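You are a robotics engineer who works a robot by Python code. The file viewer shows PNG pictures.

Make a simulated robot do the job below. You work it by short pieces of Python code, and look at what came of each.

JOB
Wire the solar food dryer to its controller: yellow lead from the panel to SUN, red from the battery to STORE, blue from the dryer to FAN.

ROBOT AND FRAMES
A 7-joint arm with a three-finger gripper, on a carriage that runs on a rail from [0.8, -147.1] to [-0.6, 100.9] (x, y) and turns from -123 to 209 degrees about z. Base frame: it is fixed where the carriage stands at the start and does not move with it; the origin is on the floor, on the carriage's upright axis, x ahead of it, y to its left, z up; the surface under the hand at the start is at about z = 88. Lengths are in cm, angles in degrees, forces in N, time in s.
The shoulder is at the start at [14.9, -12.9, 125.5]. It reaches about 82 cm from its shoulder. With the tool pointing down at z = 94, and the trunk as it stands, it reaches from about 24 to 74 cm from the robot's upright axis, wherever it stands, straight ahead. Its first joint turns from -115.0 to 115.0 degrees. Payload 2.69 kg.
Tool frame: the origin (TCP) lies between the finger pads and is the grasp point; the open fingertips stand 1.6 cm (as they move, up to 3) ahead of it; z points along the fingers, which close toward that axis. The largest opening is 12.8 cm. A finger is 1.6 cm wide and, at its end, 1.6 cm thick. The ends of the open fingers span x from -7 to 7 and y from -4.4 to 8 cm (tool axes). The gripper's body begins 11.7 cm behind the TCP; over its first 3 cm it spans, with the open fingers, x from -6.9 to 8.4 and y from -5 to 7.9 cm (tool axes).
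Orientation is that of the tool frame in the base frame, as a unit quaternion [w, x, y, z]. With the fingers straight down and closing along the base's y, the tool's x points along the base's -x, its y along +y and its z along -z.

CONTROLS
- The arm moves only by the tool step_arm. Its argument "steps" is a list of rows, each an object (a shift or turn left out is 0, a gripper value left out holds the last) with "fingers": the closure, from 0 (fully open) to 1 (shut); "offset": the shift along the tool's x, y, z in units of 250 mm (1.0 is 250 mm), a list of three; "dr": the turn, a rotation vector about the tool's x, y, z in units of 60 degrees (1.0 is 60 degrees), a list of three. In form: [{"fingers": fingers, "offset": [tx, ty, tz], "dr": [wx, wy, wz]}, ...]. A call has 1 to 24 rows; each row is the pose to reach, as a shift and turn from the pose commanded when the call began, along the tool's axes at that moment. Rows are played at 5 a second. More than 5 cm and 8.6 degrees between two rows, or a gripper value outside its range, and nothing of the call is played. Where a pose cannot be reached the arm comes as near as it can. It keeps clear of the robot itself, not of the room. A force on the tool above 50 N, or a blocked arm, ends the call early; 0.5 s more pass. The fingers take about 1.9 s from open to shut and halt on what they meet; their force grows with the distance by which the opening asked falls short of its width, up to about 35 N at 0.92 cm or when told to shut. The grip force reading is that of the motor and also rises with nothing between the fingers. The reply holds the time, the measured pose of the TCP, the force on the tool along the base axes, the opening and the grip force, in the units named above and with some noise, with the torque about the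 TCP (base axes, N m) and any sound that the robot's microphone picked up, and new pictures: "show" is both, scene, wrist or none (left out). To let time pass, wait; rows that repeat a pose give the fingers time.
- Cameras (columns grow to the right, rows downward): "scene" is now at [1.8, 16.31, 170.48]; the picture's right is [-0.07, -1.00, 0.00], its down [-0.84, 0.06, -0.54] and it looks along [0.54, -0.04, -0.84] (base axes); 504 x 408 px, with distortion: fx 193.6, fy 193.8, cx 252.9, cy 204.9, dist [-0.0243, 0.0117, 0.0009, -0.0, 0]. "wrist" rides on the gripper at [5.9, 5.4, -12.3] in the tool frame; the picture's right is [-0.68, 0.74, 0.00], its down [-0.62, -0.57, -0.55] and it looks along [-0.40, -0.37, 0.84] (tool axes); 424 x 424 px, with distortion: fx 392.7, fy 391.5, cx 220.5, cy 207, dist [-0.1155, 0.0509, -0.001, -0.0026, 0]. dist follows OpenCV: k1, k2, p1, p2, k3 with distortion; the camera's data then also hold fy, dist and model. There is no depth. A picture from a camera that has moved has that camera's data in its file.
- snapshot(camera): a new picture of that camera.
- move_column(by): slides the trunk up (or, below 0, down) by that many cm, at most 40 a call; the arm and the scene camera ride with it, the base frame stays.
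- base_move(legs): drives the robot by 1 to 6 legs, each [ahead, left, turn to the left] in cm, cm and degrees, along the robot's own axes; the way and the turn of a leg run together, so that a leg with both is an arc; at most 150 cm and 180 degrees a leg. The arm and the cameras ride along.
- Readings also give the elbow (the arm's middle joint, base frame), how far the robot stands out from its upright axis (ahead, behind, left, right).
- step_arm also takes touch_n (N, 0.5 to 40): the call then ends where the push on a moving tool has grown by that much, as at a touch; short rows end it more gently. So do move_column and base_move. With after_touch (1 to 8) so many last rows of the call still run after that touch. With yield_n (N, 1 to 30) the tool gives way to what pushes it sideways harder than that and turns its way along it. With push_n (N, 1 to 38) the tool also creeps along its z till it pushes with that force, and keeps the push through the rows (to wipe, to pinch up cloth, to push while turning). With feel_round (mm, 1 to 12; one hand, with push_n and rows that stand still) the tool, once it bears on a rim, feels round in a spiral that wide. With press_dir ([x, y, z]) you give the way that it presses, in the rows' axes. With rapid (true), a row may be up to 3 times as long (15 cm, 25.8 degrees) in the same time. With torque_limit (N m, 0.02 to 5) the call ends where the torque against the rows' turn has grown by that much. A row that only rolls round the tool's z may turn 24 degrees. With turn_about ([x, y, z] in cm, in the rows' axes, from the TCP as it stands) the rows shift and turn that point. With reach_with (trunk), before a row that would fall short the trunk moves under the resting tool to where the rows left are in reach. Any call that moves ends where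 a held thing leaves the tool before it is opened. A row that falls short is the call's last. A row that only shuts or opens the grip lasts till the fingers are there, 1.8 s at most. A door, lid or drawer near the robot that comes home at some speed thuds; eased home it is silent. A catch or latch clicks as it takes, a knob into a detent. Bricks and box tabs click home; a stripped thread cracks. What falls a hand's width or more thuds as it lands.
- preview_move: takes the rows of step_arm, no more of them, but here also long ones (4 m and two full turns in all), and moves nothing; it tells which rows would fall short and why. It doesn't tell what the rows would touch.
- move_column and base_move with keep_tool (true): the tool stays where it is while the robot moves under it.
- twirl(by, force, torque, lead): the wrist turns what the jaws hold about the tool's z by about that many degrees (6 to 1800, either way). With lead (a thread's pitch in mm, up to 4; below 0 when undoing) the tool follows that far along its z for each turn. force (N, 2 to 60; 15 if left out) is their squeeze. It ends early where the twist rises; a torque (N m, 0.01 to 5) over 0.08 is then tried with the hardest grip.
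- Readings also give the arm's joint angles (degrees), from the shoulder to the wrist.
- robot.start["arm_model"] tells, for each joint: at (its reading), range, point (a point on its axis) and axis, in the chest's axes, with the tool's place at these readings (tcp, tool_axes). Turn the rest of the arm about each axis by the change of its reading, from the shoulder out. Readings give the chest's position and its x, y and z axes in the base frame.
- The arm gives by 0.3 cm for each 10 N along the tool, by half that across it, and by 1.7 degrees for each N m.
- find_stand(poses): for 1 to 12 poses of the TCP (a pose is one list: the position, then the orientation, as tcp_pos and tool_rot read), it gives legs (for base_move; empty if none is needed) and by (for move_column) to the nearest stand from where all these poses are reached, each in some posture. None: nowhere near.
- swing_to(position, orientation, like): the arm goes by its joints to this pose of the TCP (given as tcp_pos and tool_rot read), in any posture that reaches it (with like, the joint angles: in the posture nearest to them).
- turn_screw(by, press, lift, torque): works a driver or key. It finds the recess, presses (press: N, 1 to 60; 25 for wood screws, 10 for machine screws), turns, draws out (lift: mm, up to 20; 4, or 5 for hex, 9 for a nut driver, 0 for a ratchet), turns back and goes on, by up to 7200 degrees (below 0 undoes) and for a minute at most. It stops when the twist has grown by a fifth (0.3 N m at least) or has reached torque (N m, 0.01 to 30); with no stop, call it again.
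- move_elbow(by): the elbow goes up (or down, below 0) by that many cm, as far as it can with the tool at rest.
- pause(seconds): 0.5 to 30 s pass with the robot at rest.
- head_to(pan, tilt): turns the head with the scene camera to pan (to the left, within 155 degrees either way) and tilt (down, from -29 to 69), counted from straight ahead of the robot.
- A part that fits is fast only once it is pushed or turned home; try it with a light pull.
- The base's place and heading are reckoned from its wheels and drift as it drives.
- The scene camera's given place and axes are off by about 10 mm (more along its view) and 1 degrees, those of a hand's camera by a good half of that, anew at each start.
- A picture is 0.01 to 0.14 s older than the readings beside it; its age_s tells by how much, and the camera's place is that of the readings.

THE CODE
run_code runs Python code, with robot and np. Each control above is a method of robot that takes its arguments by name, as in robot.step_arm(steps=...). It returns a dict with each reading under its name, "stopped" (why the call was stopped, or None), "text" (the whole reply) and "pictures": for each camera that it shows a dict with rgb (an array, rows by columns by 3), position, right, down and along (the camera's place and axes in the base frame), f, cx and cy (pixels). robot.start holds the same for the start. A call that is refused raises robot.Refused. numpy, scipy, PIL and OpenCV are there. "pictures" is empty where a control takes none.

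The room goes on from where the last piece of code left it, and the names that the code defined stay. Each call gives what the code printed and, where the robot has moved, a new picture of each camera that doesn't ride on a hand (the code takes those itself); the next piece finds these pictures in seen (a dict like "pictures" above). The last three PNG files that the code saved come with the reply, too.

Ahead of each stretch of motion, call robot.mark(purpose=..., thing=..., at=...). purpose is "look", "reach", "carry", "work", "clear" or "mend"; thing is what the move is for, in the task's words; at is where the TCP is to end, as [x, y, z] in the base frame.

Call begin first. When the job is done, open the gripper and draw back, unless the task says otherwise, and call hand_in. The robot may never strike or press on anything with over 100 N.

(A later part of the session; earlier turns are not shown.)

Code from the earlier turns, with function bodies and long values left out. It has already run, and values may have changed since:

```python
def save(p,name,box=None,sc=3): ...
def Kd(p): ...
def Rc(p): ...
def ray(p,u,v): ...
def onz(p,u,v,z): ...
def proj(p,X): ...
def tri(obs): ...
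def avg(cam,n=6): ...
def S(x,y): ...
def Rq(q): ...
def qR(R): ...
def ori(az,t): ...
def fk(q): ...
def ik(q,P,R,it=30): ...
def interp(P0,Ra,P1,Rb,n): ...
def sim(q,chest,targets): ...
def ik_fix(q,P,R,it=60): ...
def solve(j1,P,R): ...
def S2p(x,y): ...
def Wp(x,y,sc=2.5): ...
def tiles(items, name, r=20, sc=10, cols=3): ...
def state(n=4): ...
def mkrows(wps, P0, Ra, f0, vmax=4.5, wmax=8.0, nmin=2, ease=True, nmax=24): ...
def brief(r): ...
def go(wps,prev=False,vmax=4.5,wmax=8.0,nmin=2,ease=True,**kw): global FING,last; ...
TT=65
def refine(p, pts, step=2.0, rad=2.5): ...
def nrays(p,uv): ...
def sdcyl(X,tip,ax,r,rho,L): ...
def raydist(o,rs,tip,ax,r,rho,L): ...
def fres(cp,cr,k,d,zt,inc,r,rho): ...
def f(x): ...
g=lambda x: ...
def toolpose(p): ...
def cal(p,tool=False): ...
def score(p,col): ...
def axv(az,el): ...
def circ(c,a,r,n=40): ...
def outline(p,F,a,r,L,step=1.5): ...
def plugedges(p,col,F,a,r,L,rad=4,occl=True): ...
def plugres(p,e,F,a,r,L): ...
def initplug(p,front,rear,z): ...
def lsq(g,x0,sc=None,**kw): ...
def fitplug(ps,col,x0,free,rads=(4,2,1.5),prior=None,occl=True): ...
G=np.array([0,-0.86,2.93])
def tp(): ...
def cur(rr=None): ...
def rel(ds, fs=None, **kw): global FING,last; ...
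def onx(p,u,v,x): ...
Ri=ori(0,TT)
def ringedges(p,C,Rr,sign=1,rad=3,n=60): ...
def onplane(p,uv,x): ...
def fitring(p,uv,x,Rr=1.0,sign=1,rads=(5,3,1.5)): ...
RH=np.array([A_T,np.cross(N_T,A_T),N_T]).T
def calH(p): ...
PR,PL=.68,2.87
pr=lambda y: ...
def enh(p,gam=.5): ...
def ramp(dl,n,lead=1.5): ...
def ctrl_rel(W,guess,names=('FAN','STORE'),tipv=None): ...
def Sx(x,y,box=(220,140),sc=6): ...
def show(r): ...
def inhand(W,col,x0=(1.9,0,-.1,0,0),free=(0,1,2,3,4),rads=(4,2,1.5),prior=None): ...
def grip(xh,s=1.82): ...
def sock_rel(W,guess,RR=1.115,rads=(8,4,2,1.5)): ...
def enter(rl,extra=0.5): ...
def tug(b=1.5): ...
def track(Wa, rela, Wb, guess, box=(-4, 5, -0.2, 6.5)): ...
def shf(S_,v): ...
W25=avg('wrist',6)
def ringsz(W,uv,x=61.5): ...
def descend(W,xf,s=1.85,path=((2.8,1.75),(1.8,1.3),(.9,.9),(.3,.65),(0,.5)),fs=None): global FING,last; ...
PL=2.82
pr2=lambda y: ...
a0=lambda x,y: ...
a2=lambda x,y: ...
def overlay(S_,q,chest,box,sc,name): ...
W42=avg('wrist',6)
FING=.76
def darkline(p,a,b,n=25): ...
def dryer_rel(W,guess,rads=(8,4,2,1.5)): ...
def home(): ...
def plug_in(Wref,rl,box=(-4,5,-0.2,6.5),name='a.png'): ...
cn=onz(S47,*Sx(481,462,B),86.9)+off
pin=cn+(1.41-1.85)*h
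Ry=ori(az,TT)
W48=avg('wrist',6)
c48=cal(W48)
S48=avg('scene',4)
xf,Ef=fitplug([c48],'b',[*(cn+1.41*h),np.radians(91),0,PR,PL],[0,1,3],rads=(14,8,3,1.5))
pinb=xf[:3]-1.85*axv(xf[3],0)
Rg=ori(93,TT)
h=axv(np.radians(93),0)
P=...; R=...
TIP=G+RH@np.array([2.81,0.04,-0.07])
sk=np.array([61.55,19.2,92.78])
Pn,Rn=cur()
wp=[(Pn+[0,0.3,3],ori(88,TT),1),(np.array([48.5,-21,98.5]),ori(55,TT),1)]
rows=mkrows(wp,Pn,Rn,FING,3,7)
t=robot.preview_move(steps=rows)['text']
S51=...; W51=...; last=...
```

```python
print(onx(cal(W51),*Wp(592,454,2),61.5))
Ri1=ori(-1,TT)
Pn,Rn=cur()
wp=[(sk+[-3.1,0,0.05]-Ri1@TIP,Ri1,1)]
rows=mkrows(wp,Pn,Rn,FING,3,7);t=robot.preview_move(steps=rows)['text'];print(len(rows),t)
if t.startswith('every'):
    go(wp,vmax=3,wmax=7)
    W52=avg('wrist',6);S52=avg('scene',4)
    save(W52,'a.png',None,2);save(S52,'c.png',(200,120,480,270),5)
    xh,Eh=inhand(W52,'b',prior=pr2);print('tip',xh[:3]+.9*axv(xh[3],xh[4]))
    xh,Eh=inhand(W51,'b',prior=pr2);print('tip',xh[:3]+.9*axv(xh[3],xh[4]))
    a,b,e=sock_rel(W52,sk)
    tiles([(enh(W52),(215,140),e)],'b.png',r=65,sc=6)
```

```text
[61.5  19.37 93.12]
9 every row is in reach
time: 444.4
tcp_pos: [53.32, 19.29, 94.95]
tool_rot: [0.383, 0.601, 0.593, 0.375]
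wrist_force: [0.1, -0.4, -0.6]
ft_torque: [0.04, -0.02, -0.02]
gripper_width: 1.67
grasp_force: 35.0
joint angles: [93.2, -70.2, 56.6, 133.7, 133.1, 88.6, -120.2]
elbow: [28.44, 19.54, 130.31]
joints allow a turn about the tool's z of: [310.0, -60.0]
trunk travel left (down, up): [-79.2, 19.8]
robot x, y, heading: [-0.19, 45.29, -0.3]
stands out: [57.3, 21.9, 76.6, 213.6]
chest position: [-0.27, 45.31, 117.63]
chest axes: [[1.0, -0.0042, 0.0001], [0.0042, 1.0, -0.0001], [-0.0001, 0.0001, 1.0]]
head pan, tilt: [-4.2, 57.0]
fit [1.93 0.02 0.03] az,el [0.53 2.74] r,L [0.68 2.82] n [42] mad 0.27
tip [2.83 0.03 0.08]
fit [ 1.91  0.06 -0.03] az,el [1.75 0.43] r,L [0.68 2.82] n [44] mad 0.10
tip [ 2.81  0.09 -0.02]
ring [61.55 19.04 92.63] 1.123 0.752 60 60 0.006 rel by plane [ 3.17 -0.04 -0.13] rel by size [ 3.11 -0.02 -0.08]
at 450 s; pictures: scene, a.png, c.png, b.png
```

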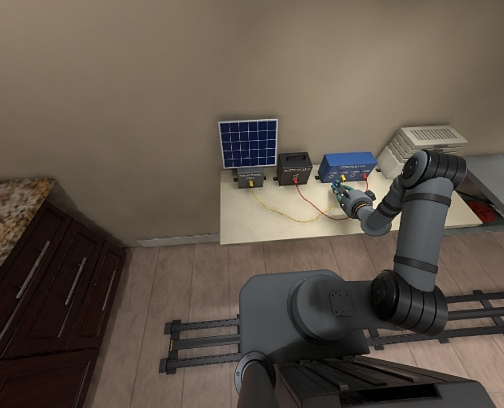

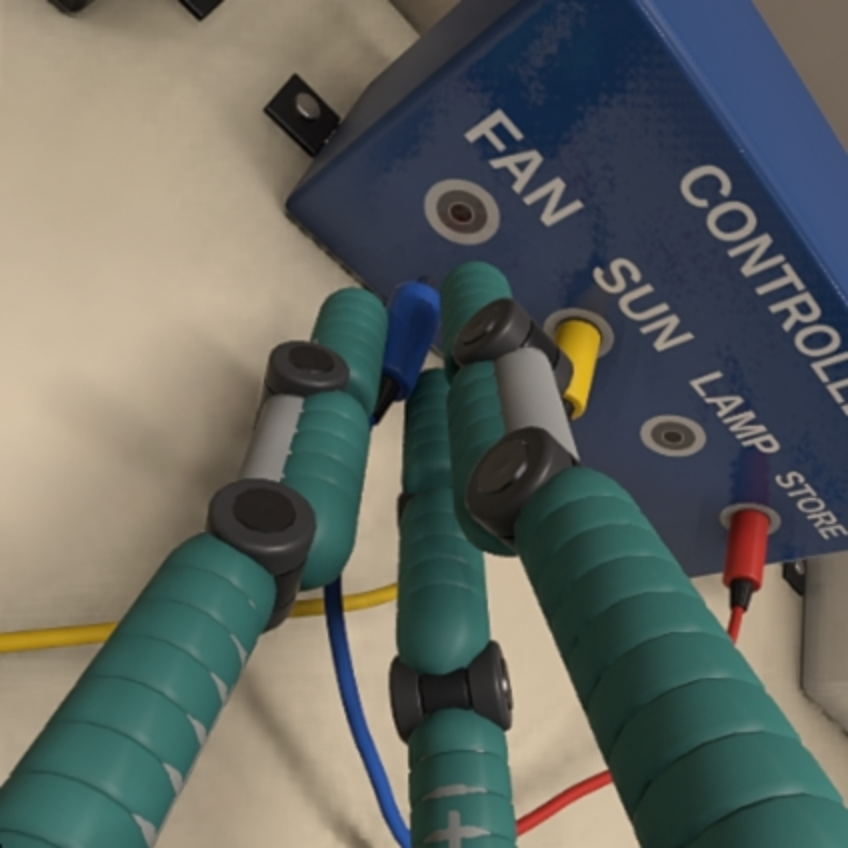

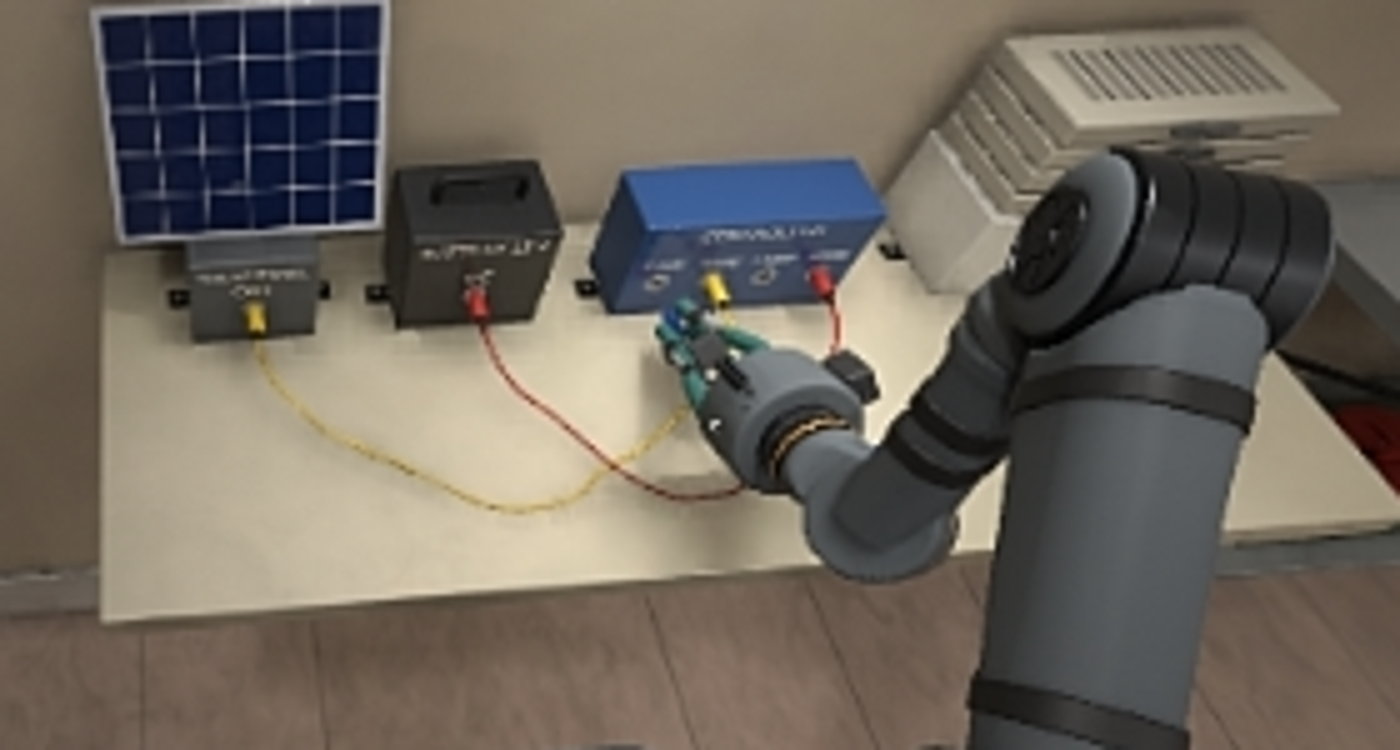

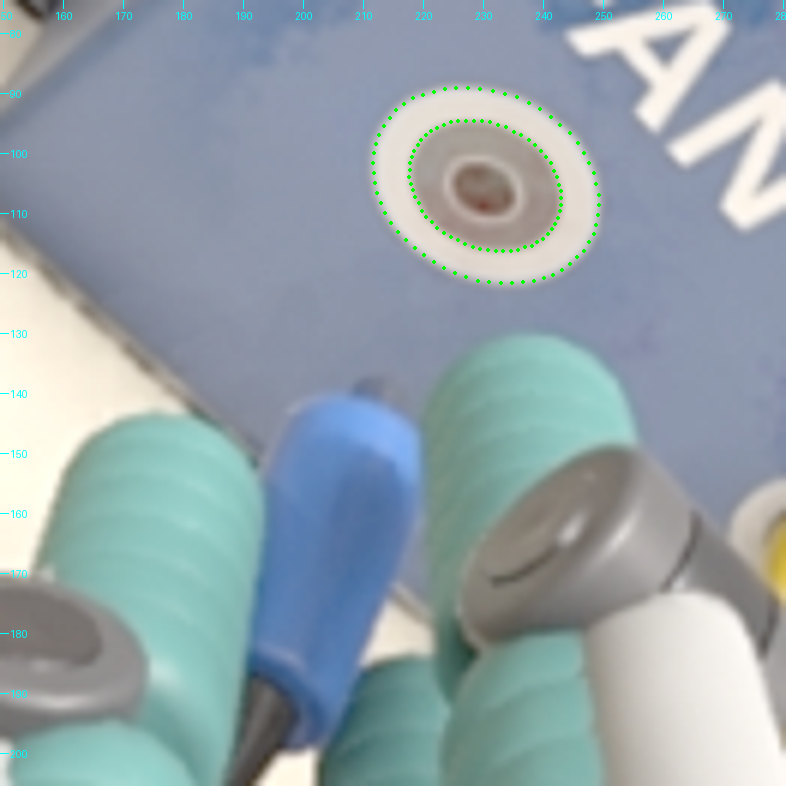

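```python
TIP=G+RH@np.array([2.81,0.06,-0.04])
a,b,e=sock_rel(W52,sk)
m2=ctrl_rel(W52,np.array([61.55,19.04,92.63]),names=('FAN','LAMP'))['FAN'];print(m2)
m=(b+m2)/2
robot.mark(purpose='work',thing='blue lead into FAN',at=[57.3,19.3,94.9])
rel(ramp(m-[1.2,0,0],3))
W53=avg('wrist',6)
d53=track(W52,m,W53,[1.2,0,0],box=(-9,2.5,-.2,6.5))
m3=ctrl_rel(W53,np.array([61.55,19.04,92.7]),names=('FAN','LAMP'))['FAN'];print(m3)
a,b,e=sock_rel(W53,np.array([61.55,19.04,92.7]),rads=(5,2,1.5))
```

```text
ring [61.55 19.04 92.63] 1.123 0.752 60 60 0.006 rel by plane [ 3.17 -0.06 -0.16] rel by size [ 3.11 -0.04 -0.11]
[ 3.07 -0.03 -0.09]
time: 451.7
tcp_pos: [55.24, 19.27, 94.89]
tool_rot: [0.382, 0.6, 0.594, 0.376]
wrist_force: [-0.1, -0.4, -0.6]
ft_torque: [0.03, 0.02, 0.04]
gripper_width: 1.67
grasp_force: 34.7
joint angles: [90.0, -67.8, 57.0, 130.9, 134.4, 85.8, -118.1]
socket-tip [1.16 0.   0.08] res 0.21 38236
[1.16 0.01 0.09]
ring [61.55 19.03 92.64] 1.133 0.759 42 49 0.006 rel by plane [ 1.36 -0.07 -0.07] rel by size [1.16 0.   0.08]
at 455 s; pictures: scene
```

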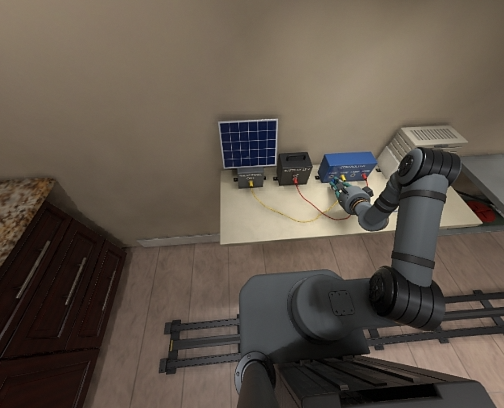

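```python
W54=plug_in(W53,[1.16,0,.07],box=(-9,2.5,-.2,6.5))
save(W54,'b.png',None,2)
```

```text
time: 459.8
tcp_pos: [56.56, 19.27, 94.77]
tool_rot: [0.38, 0.602, 0.593, 0.376]
wrist_force: [-4.8, 1.2, -0.2]
mean force: [-4.13, 0.39, -0.12]
ft_torque: [0.0, 0.06, 0.04]
gripper_width: 1.67
grasp_force: 34.9
joint angles: [87.7, -66.1, 56.8, 129.4, 135.7, 83.7, -116.5]
socket-tip [-0.11 -0.03  0.05] res 0.20 32927
time: 465.9
tcp_pos: [57.28, 19.26, 94.93]
tool_rot: [0.377, 0.604, 0.596, 0.372]
wrist_force: [-21.9, 1.3, 2.9]
mean force: [-14.54, 0.33, 2.02]
ft_torque: [-0.02, 0.4, 0.02]
gripper_width: 1.67
grasp_force: 35.4
joint angles: [85.5, -64.2, 56.1, 128.6, 137.0, 80.6, -114.7]
heard: snap
socket-tip [-0.78 -0.05  0.02] res 0.24 28305
time: 471.3
tcp_pos: [57.23, 19.38, 94.96]
tool_rot: [0.383, 0.6, 0.593, 0.377]
wrist_force: [3.7, -0.4, -1.3]
mean force: [3.14, -0.04, -0.96]
ft_torque: [0.01, -0.02, -0.02]
gripper_width: 1.67
grasp_force: 34.6
joint angles: [86.8, -65.4, 56.9, 128.9, 136.0, 83.5, -116.3]
socket-tip [-0.77 -0.05 -0.01] res 0.24 28530
at 473 s; pictures: scene, a.png, b.png
```

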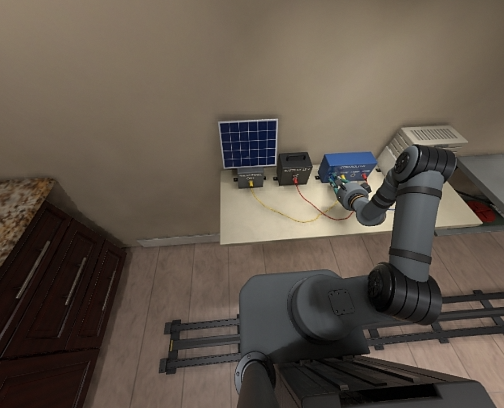

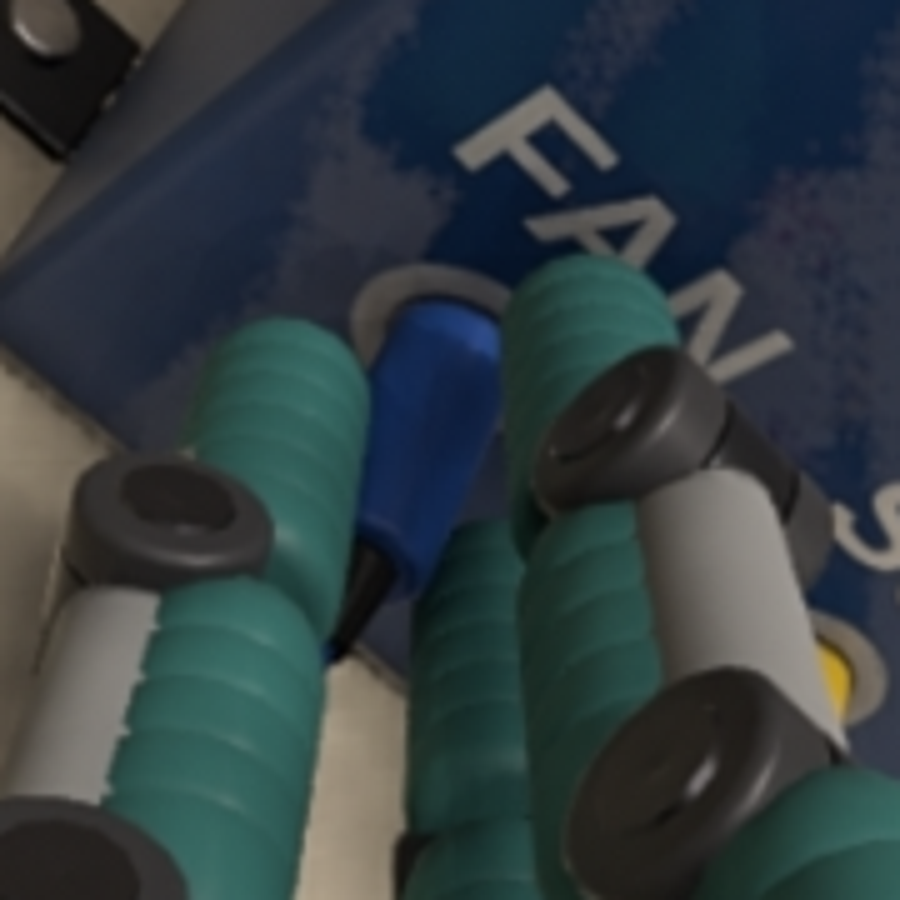

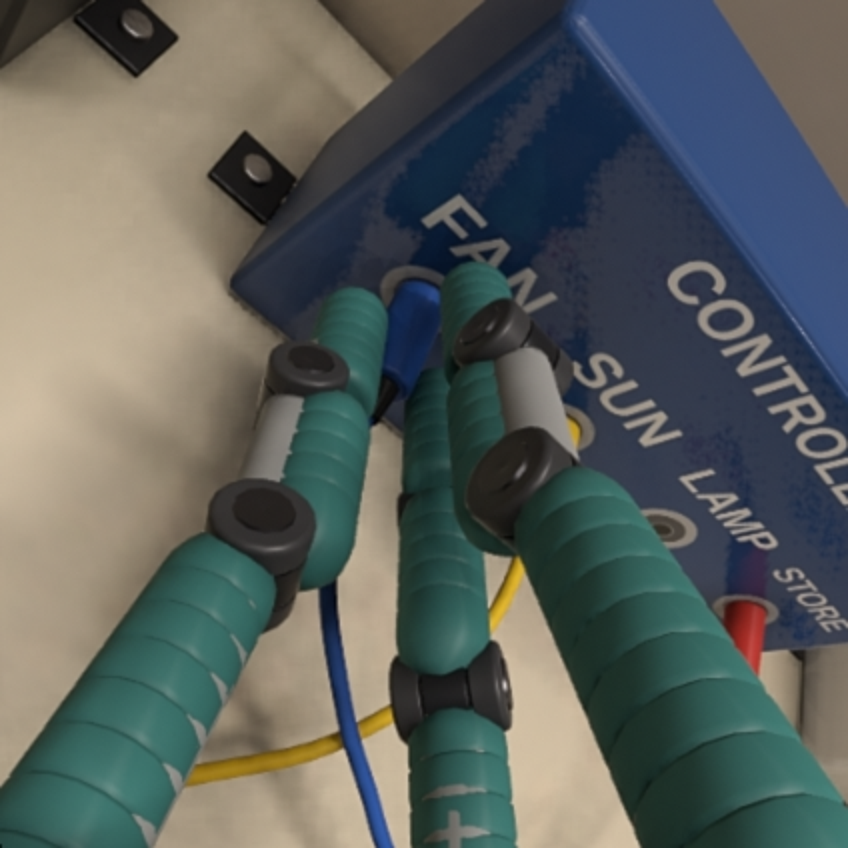

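```python
Pn,Rn=cur()
wp=[(Pn+[0.2,0,0],Rn,0.8),(Pn+[-2.5,0,2.7],Rn,.8),(np.array([51,20,105.]),ori(10,50),.6),(np.array([46,22,114.]),ori(25,25),0.0)]
rows=mkrows(wp,Pn,Rn,FING,3.5,7);t=robot.preview_move(steps=rows)['text'];print(len(rows),t)
if t.startswith('every'):
    robot.mark(purpose='clear',thing='blue lead in FAN',at=[46.,22.,114.])
    go(wp,vmax=3.5,wmax=7)
    W55=avg('wrist',6);S55=avg('scene',8)
    save(W55,'a.png',None,2.5);save(S55,'c.png',(200,110,490,260),5)
```

```text
16 every row is in reach
time: 480.3
tcp_pos: [45.93, 22.12, 113.89]
tool_rot: [0.115, 0.526, 0.822, 0.185]
wrist_force: [-0.1, 0.7, 1.2]
ft_torque: [-0.03, 0.0, 0.02]
gripper_width: 12.82
grasp_force: 0.1
joint angles: [67.8, -37.6, 2.1, 112.8, 9.1, 62.3, 4.4]
elbow: [15.41, 28.13, 146.01]
joints allow a turn about the tool's z of: [190.0, -180.0]
trunk travel left (down, up): [-79.2, 19.8]
robot x, y, heading: [-0.19, 45.29, -0.3]
stands out: [53.7, 21.9, 76.6, 213.6]
chest position: [-0.15, 45.37, 117.33]
chest axes: [[1.0, -0.0042, -0.0003], [0.0042, 1.0, -0.0002], [0.0003, 0.0002, 1.0]]
head pan, tilt: [-4.2, 57.0]
at 480 s; pictures: scene, a.png, c.png
```

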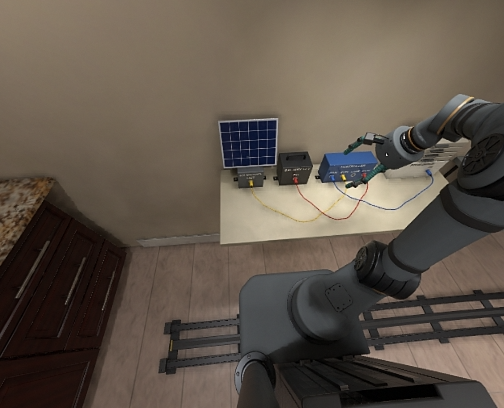

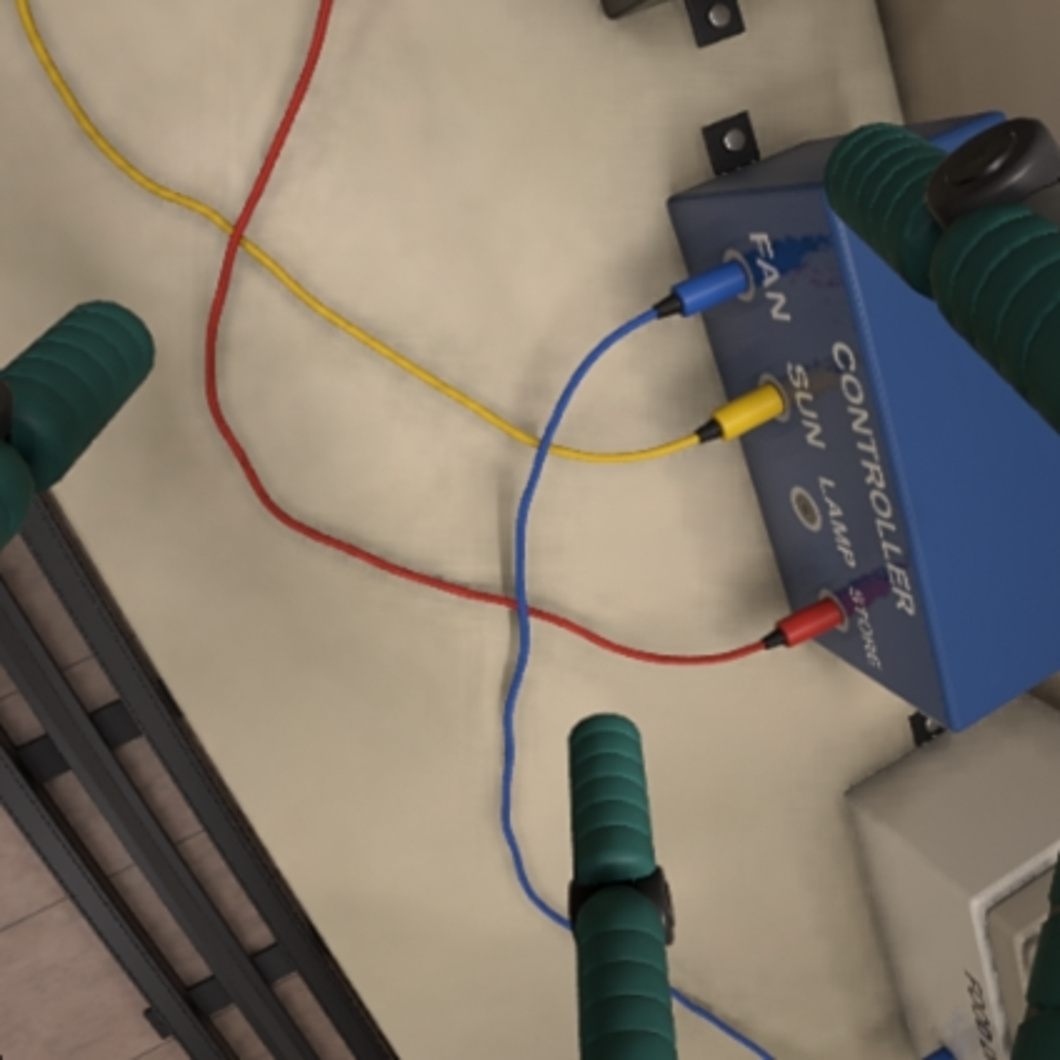

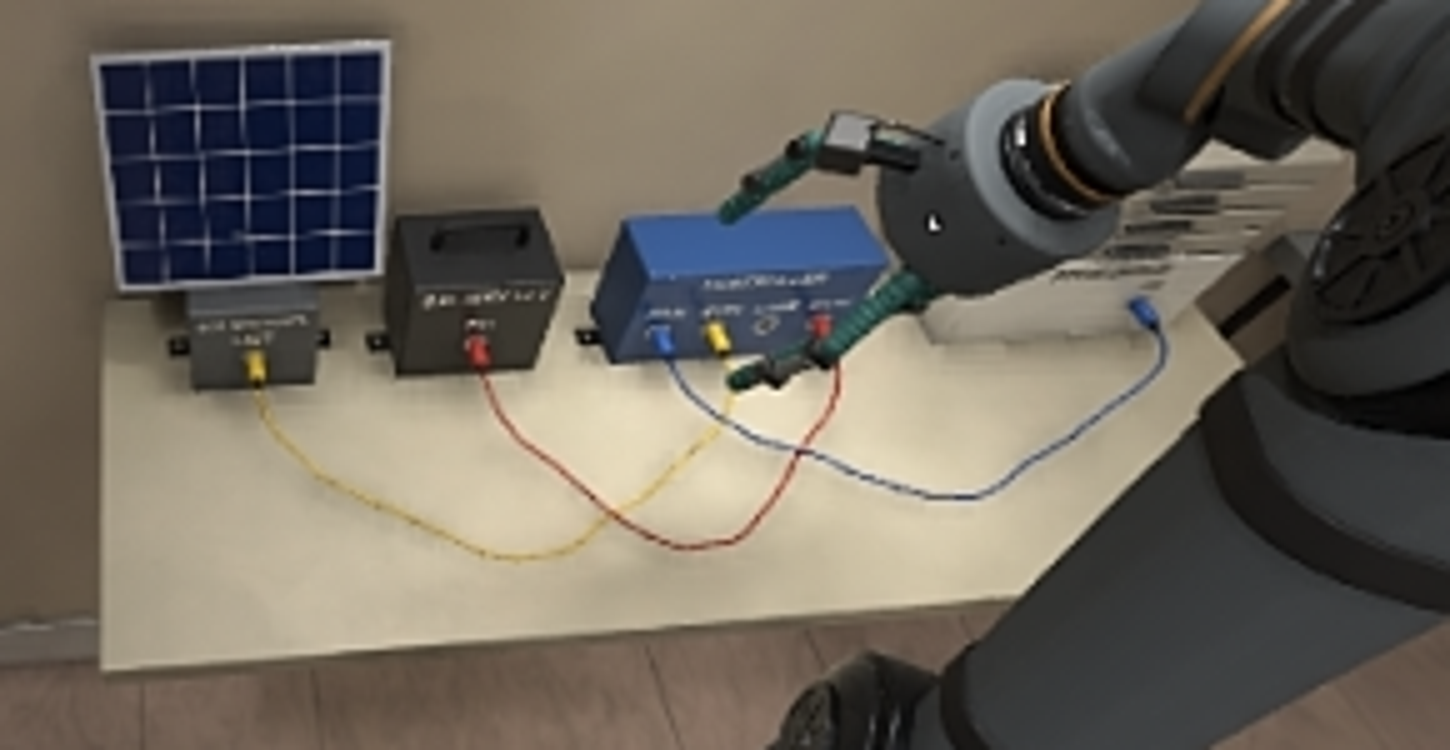

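```python
tiles([(enh(W55),Wp(722,280)),(enh(W55),Wp(758,405)),(enh(W55),Wp(820,617)),(enh(W51),Wp(495,50,2)),(enh(W25),Wp(835,460)),(enh(W42),Wp(672,92,2))],'a.png',r=22,sc=10,cols=3)
tiles([(S55,Sx(255,365,(200,110),5)),(S55,Sx(478,352,(200,110),5)),(S55,Sx(1143,310,(200,110),5)),(S51,Sx(255,365,(200,110),5)),(S51,Sx(478,352,(200,110),5)),(S51,Sx(1143,310,(200,110),5))],'b.png',r=10,sc=18,cols=3)
```

```text
at 480 s; pictures: a.png, b.png
```

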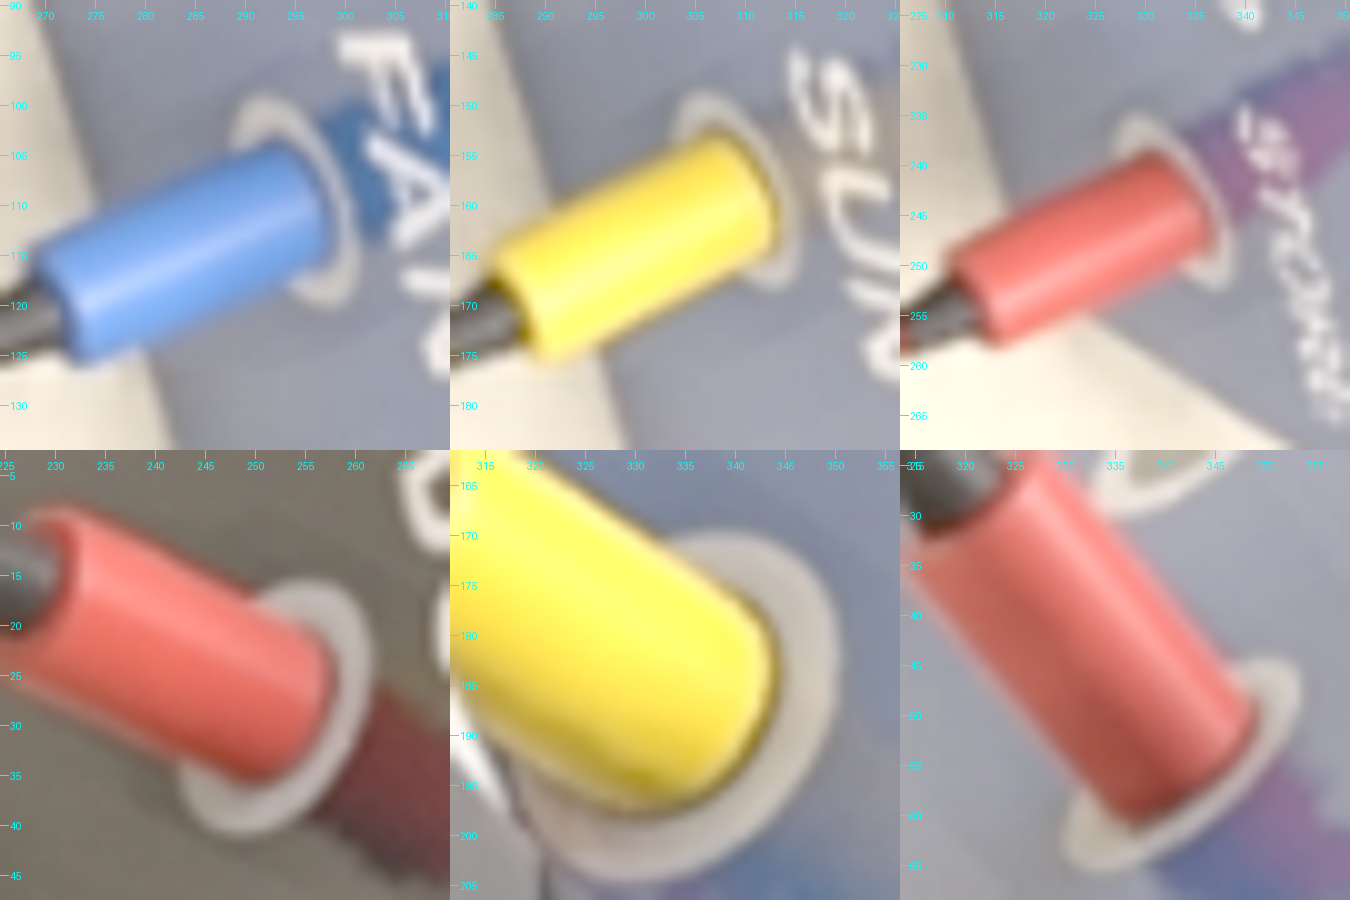

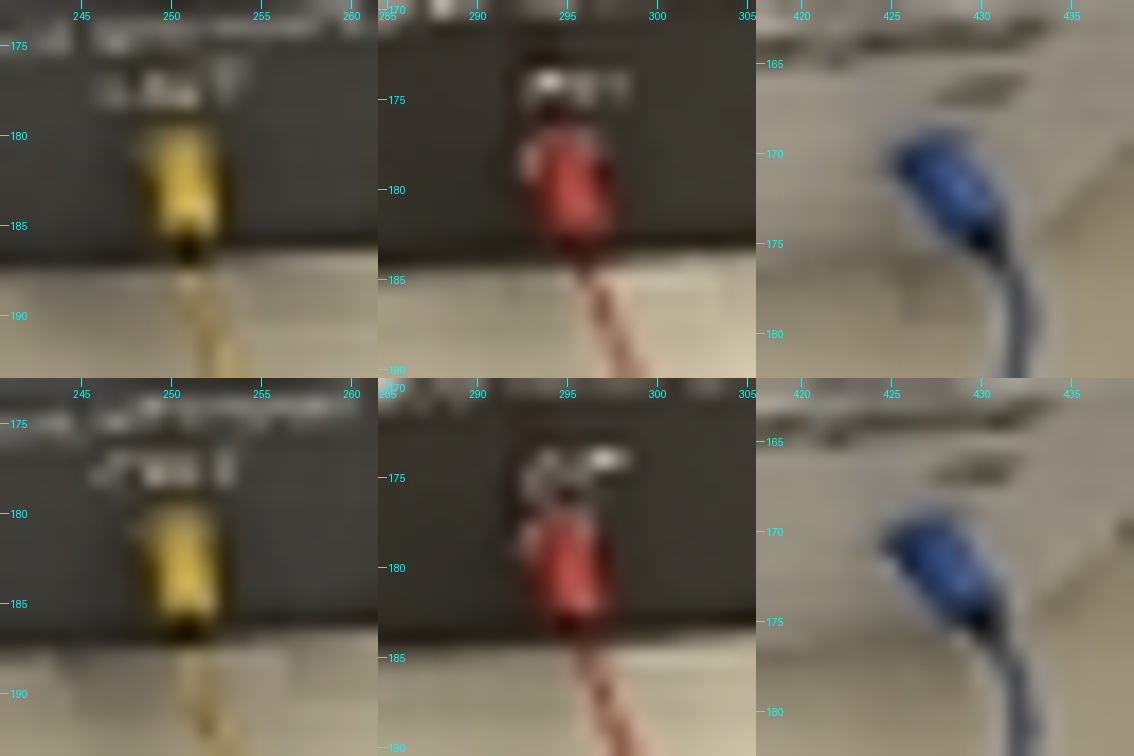

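Request:
hand_in()

```text
Handed in.
```

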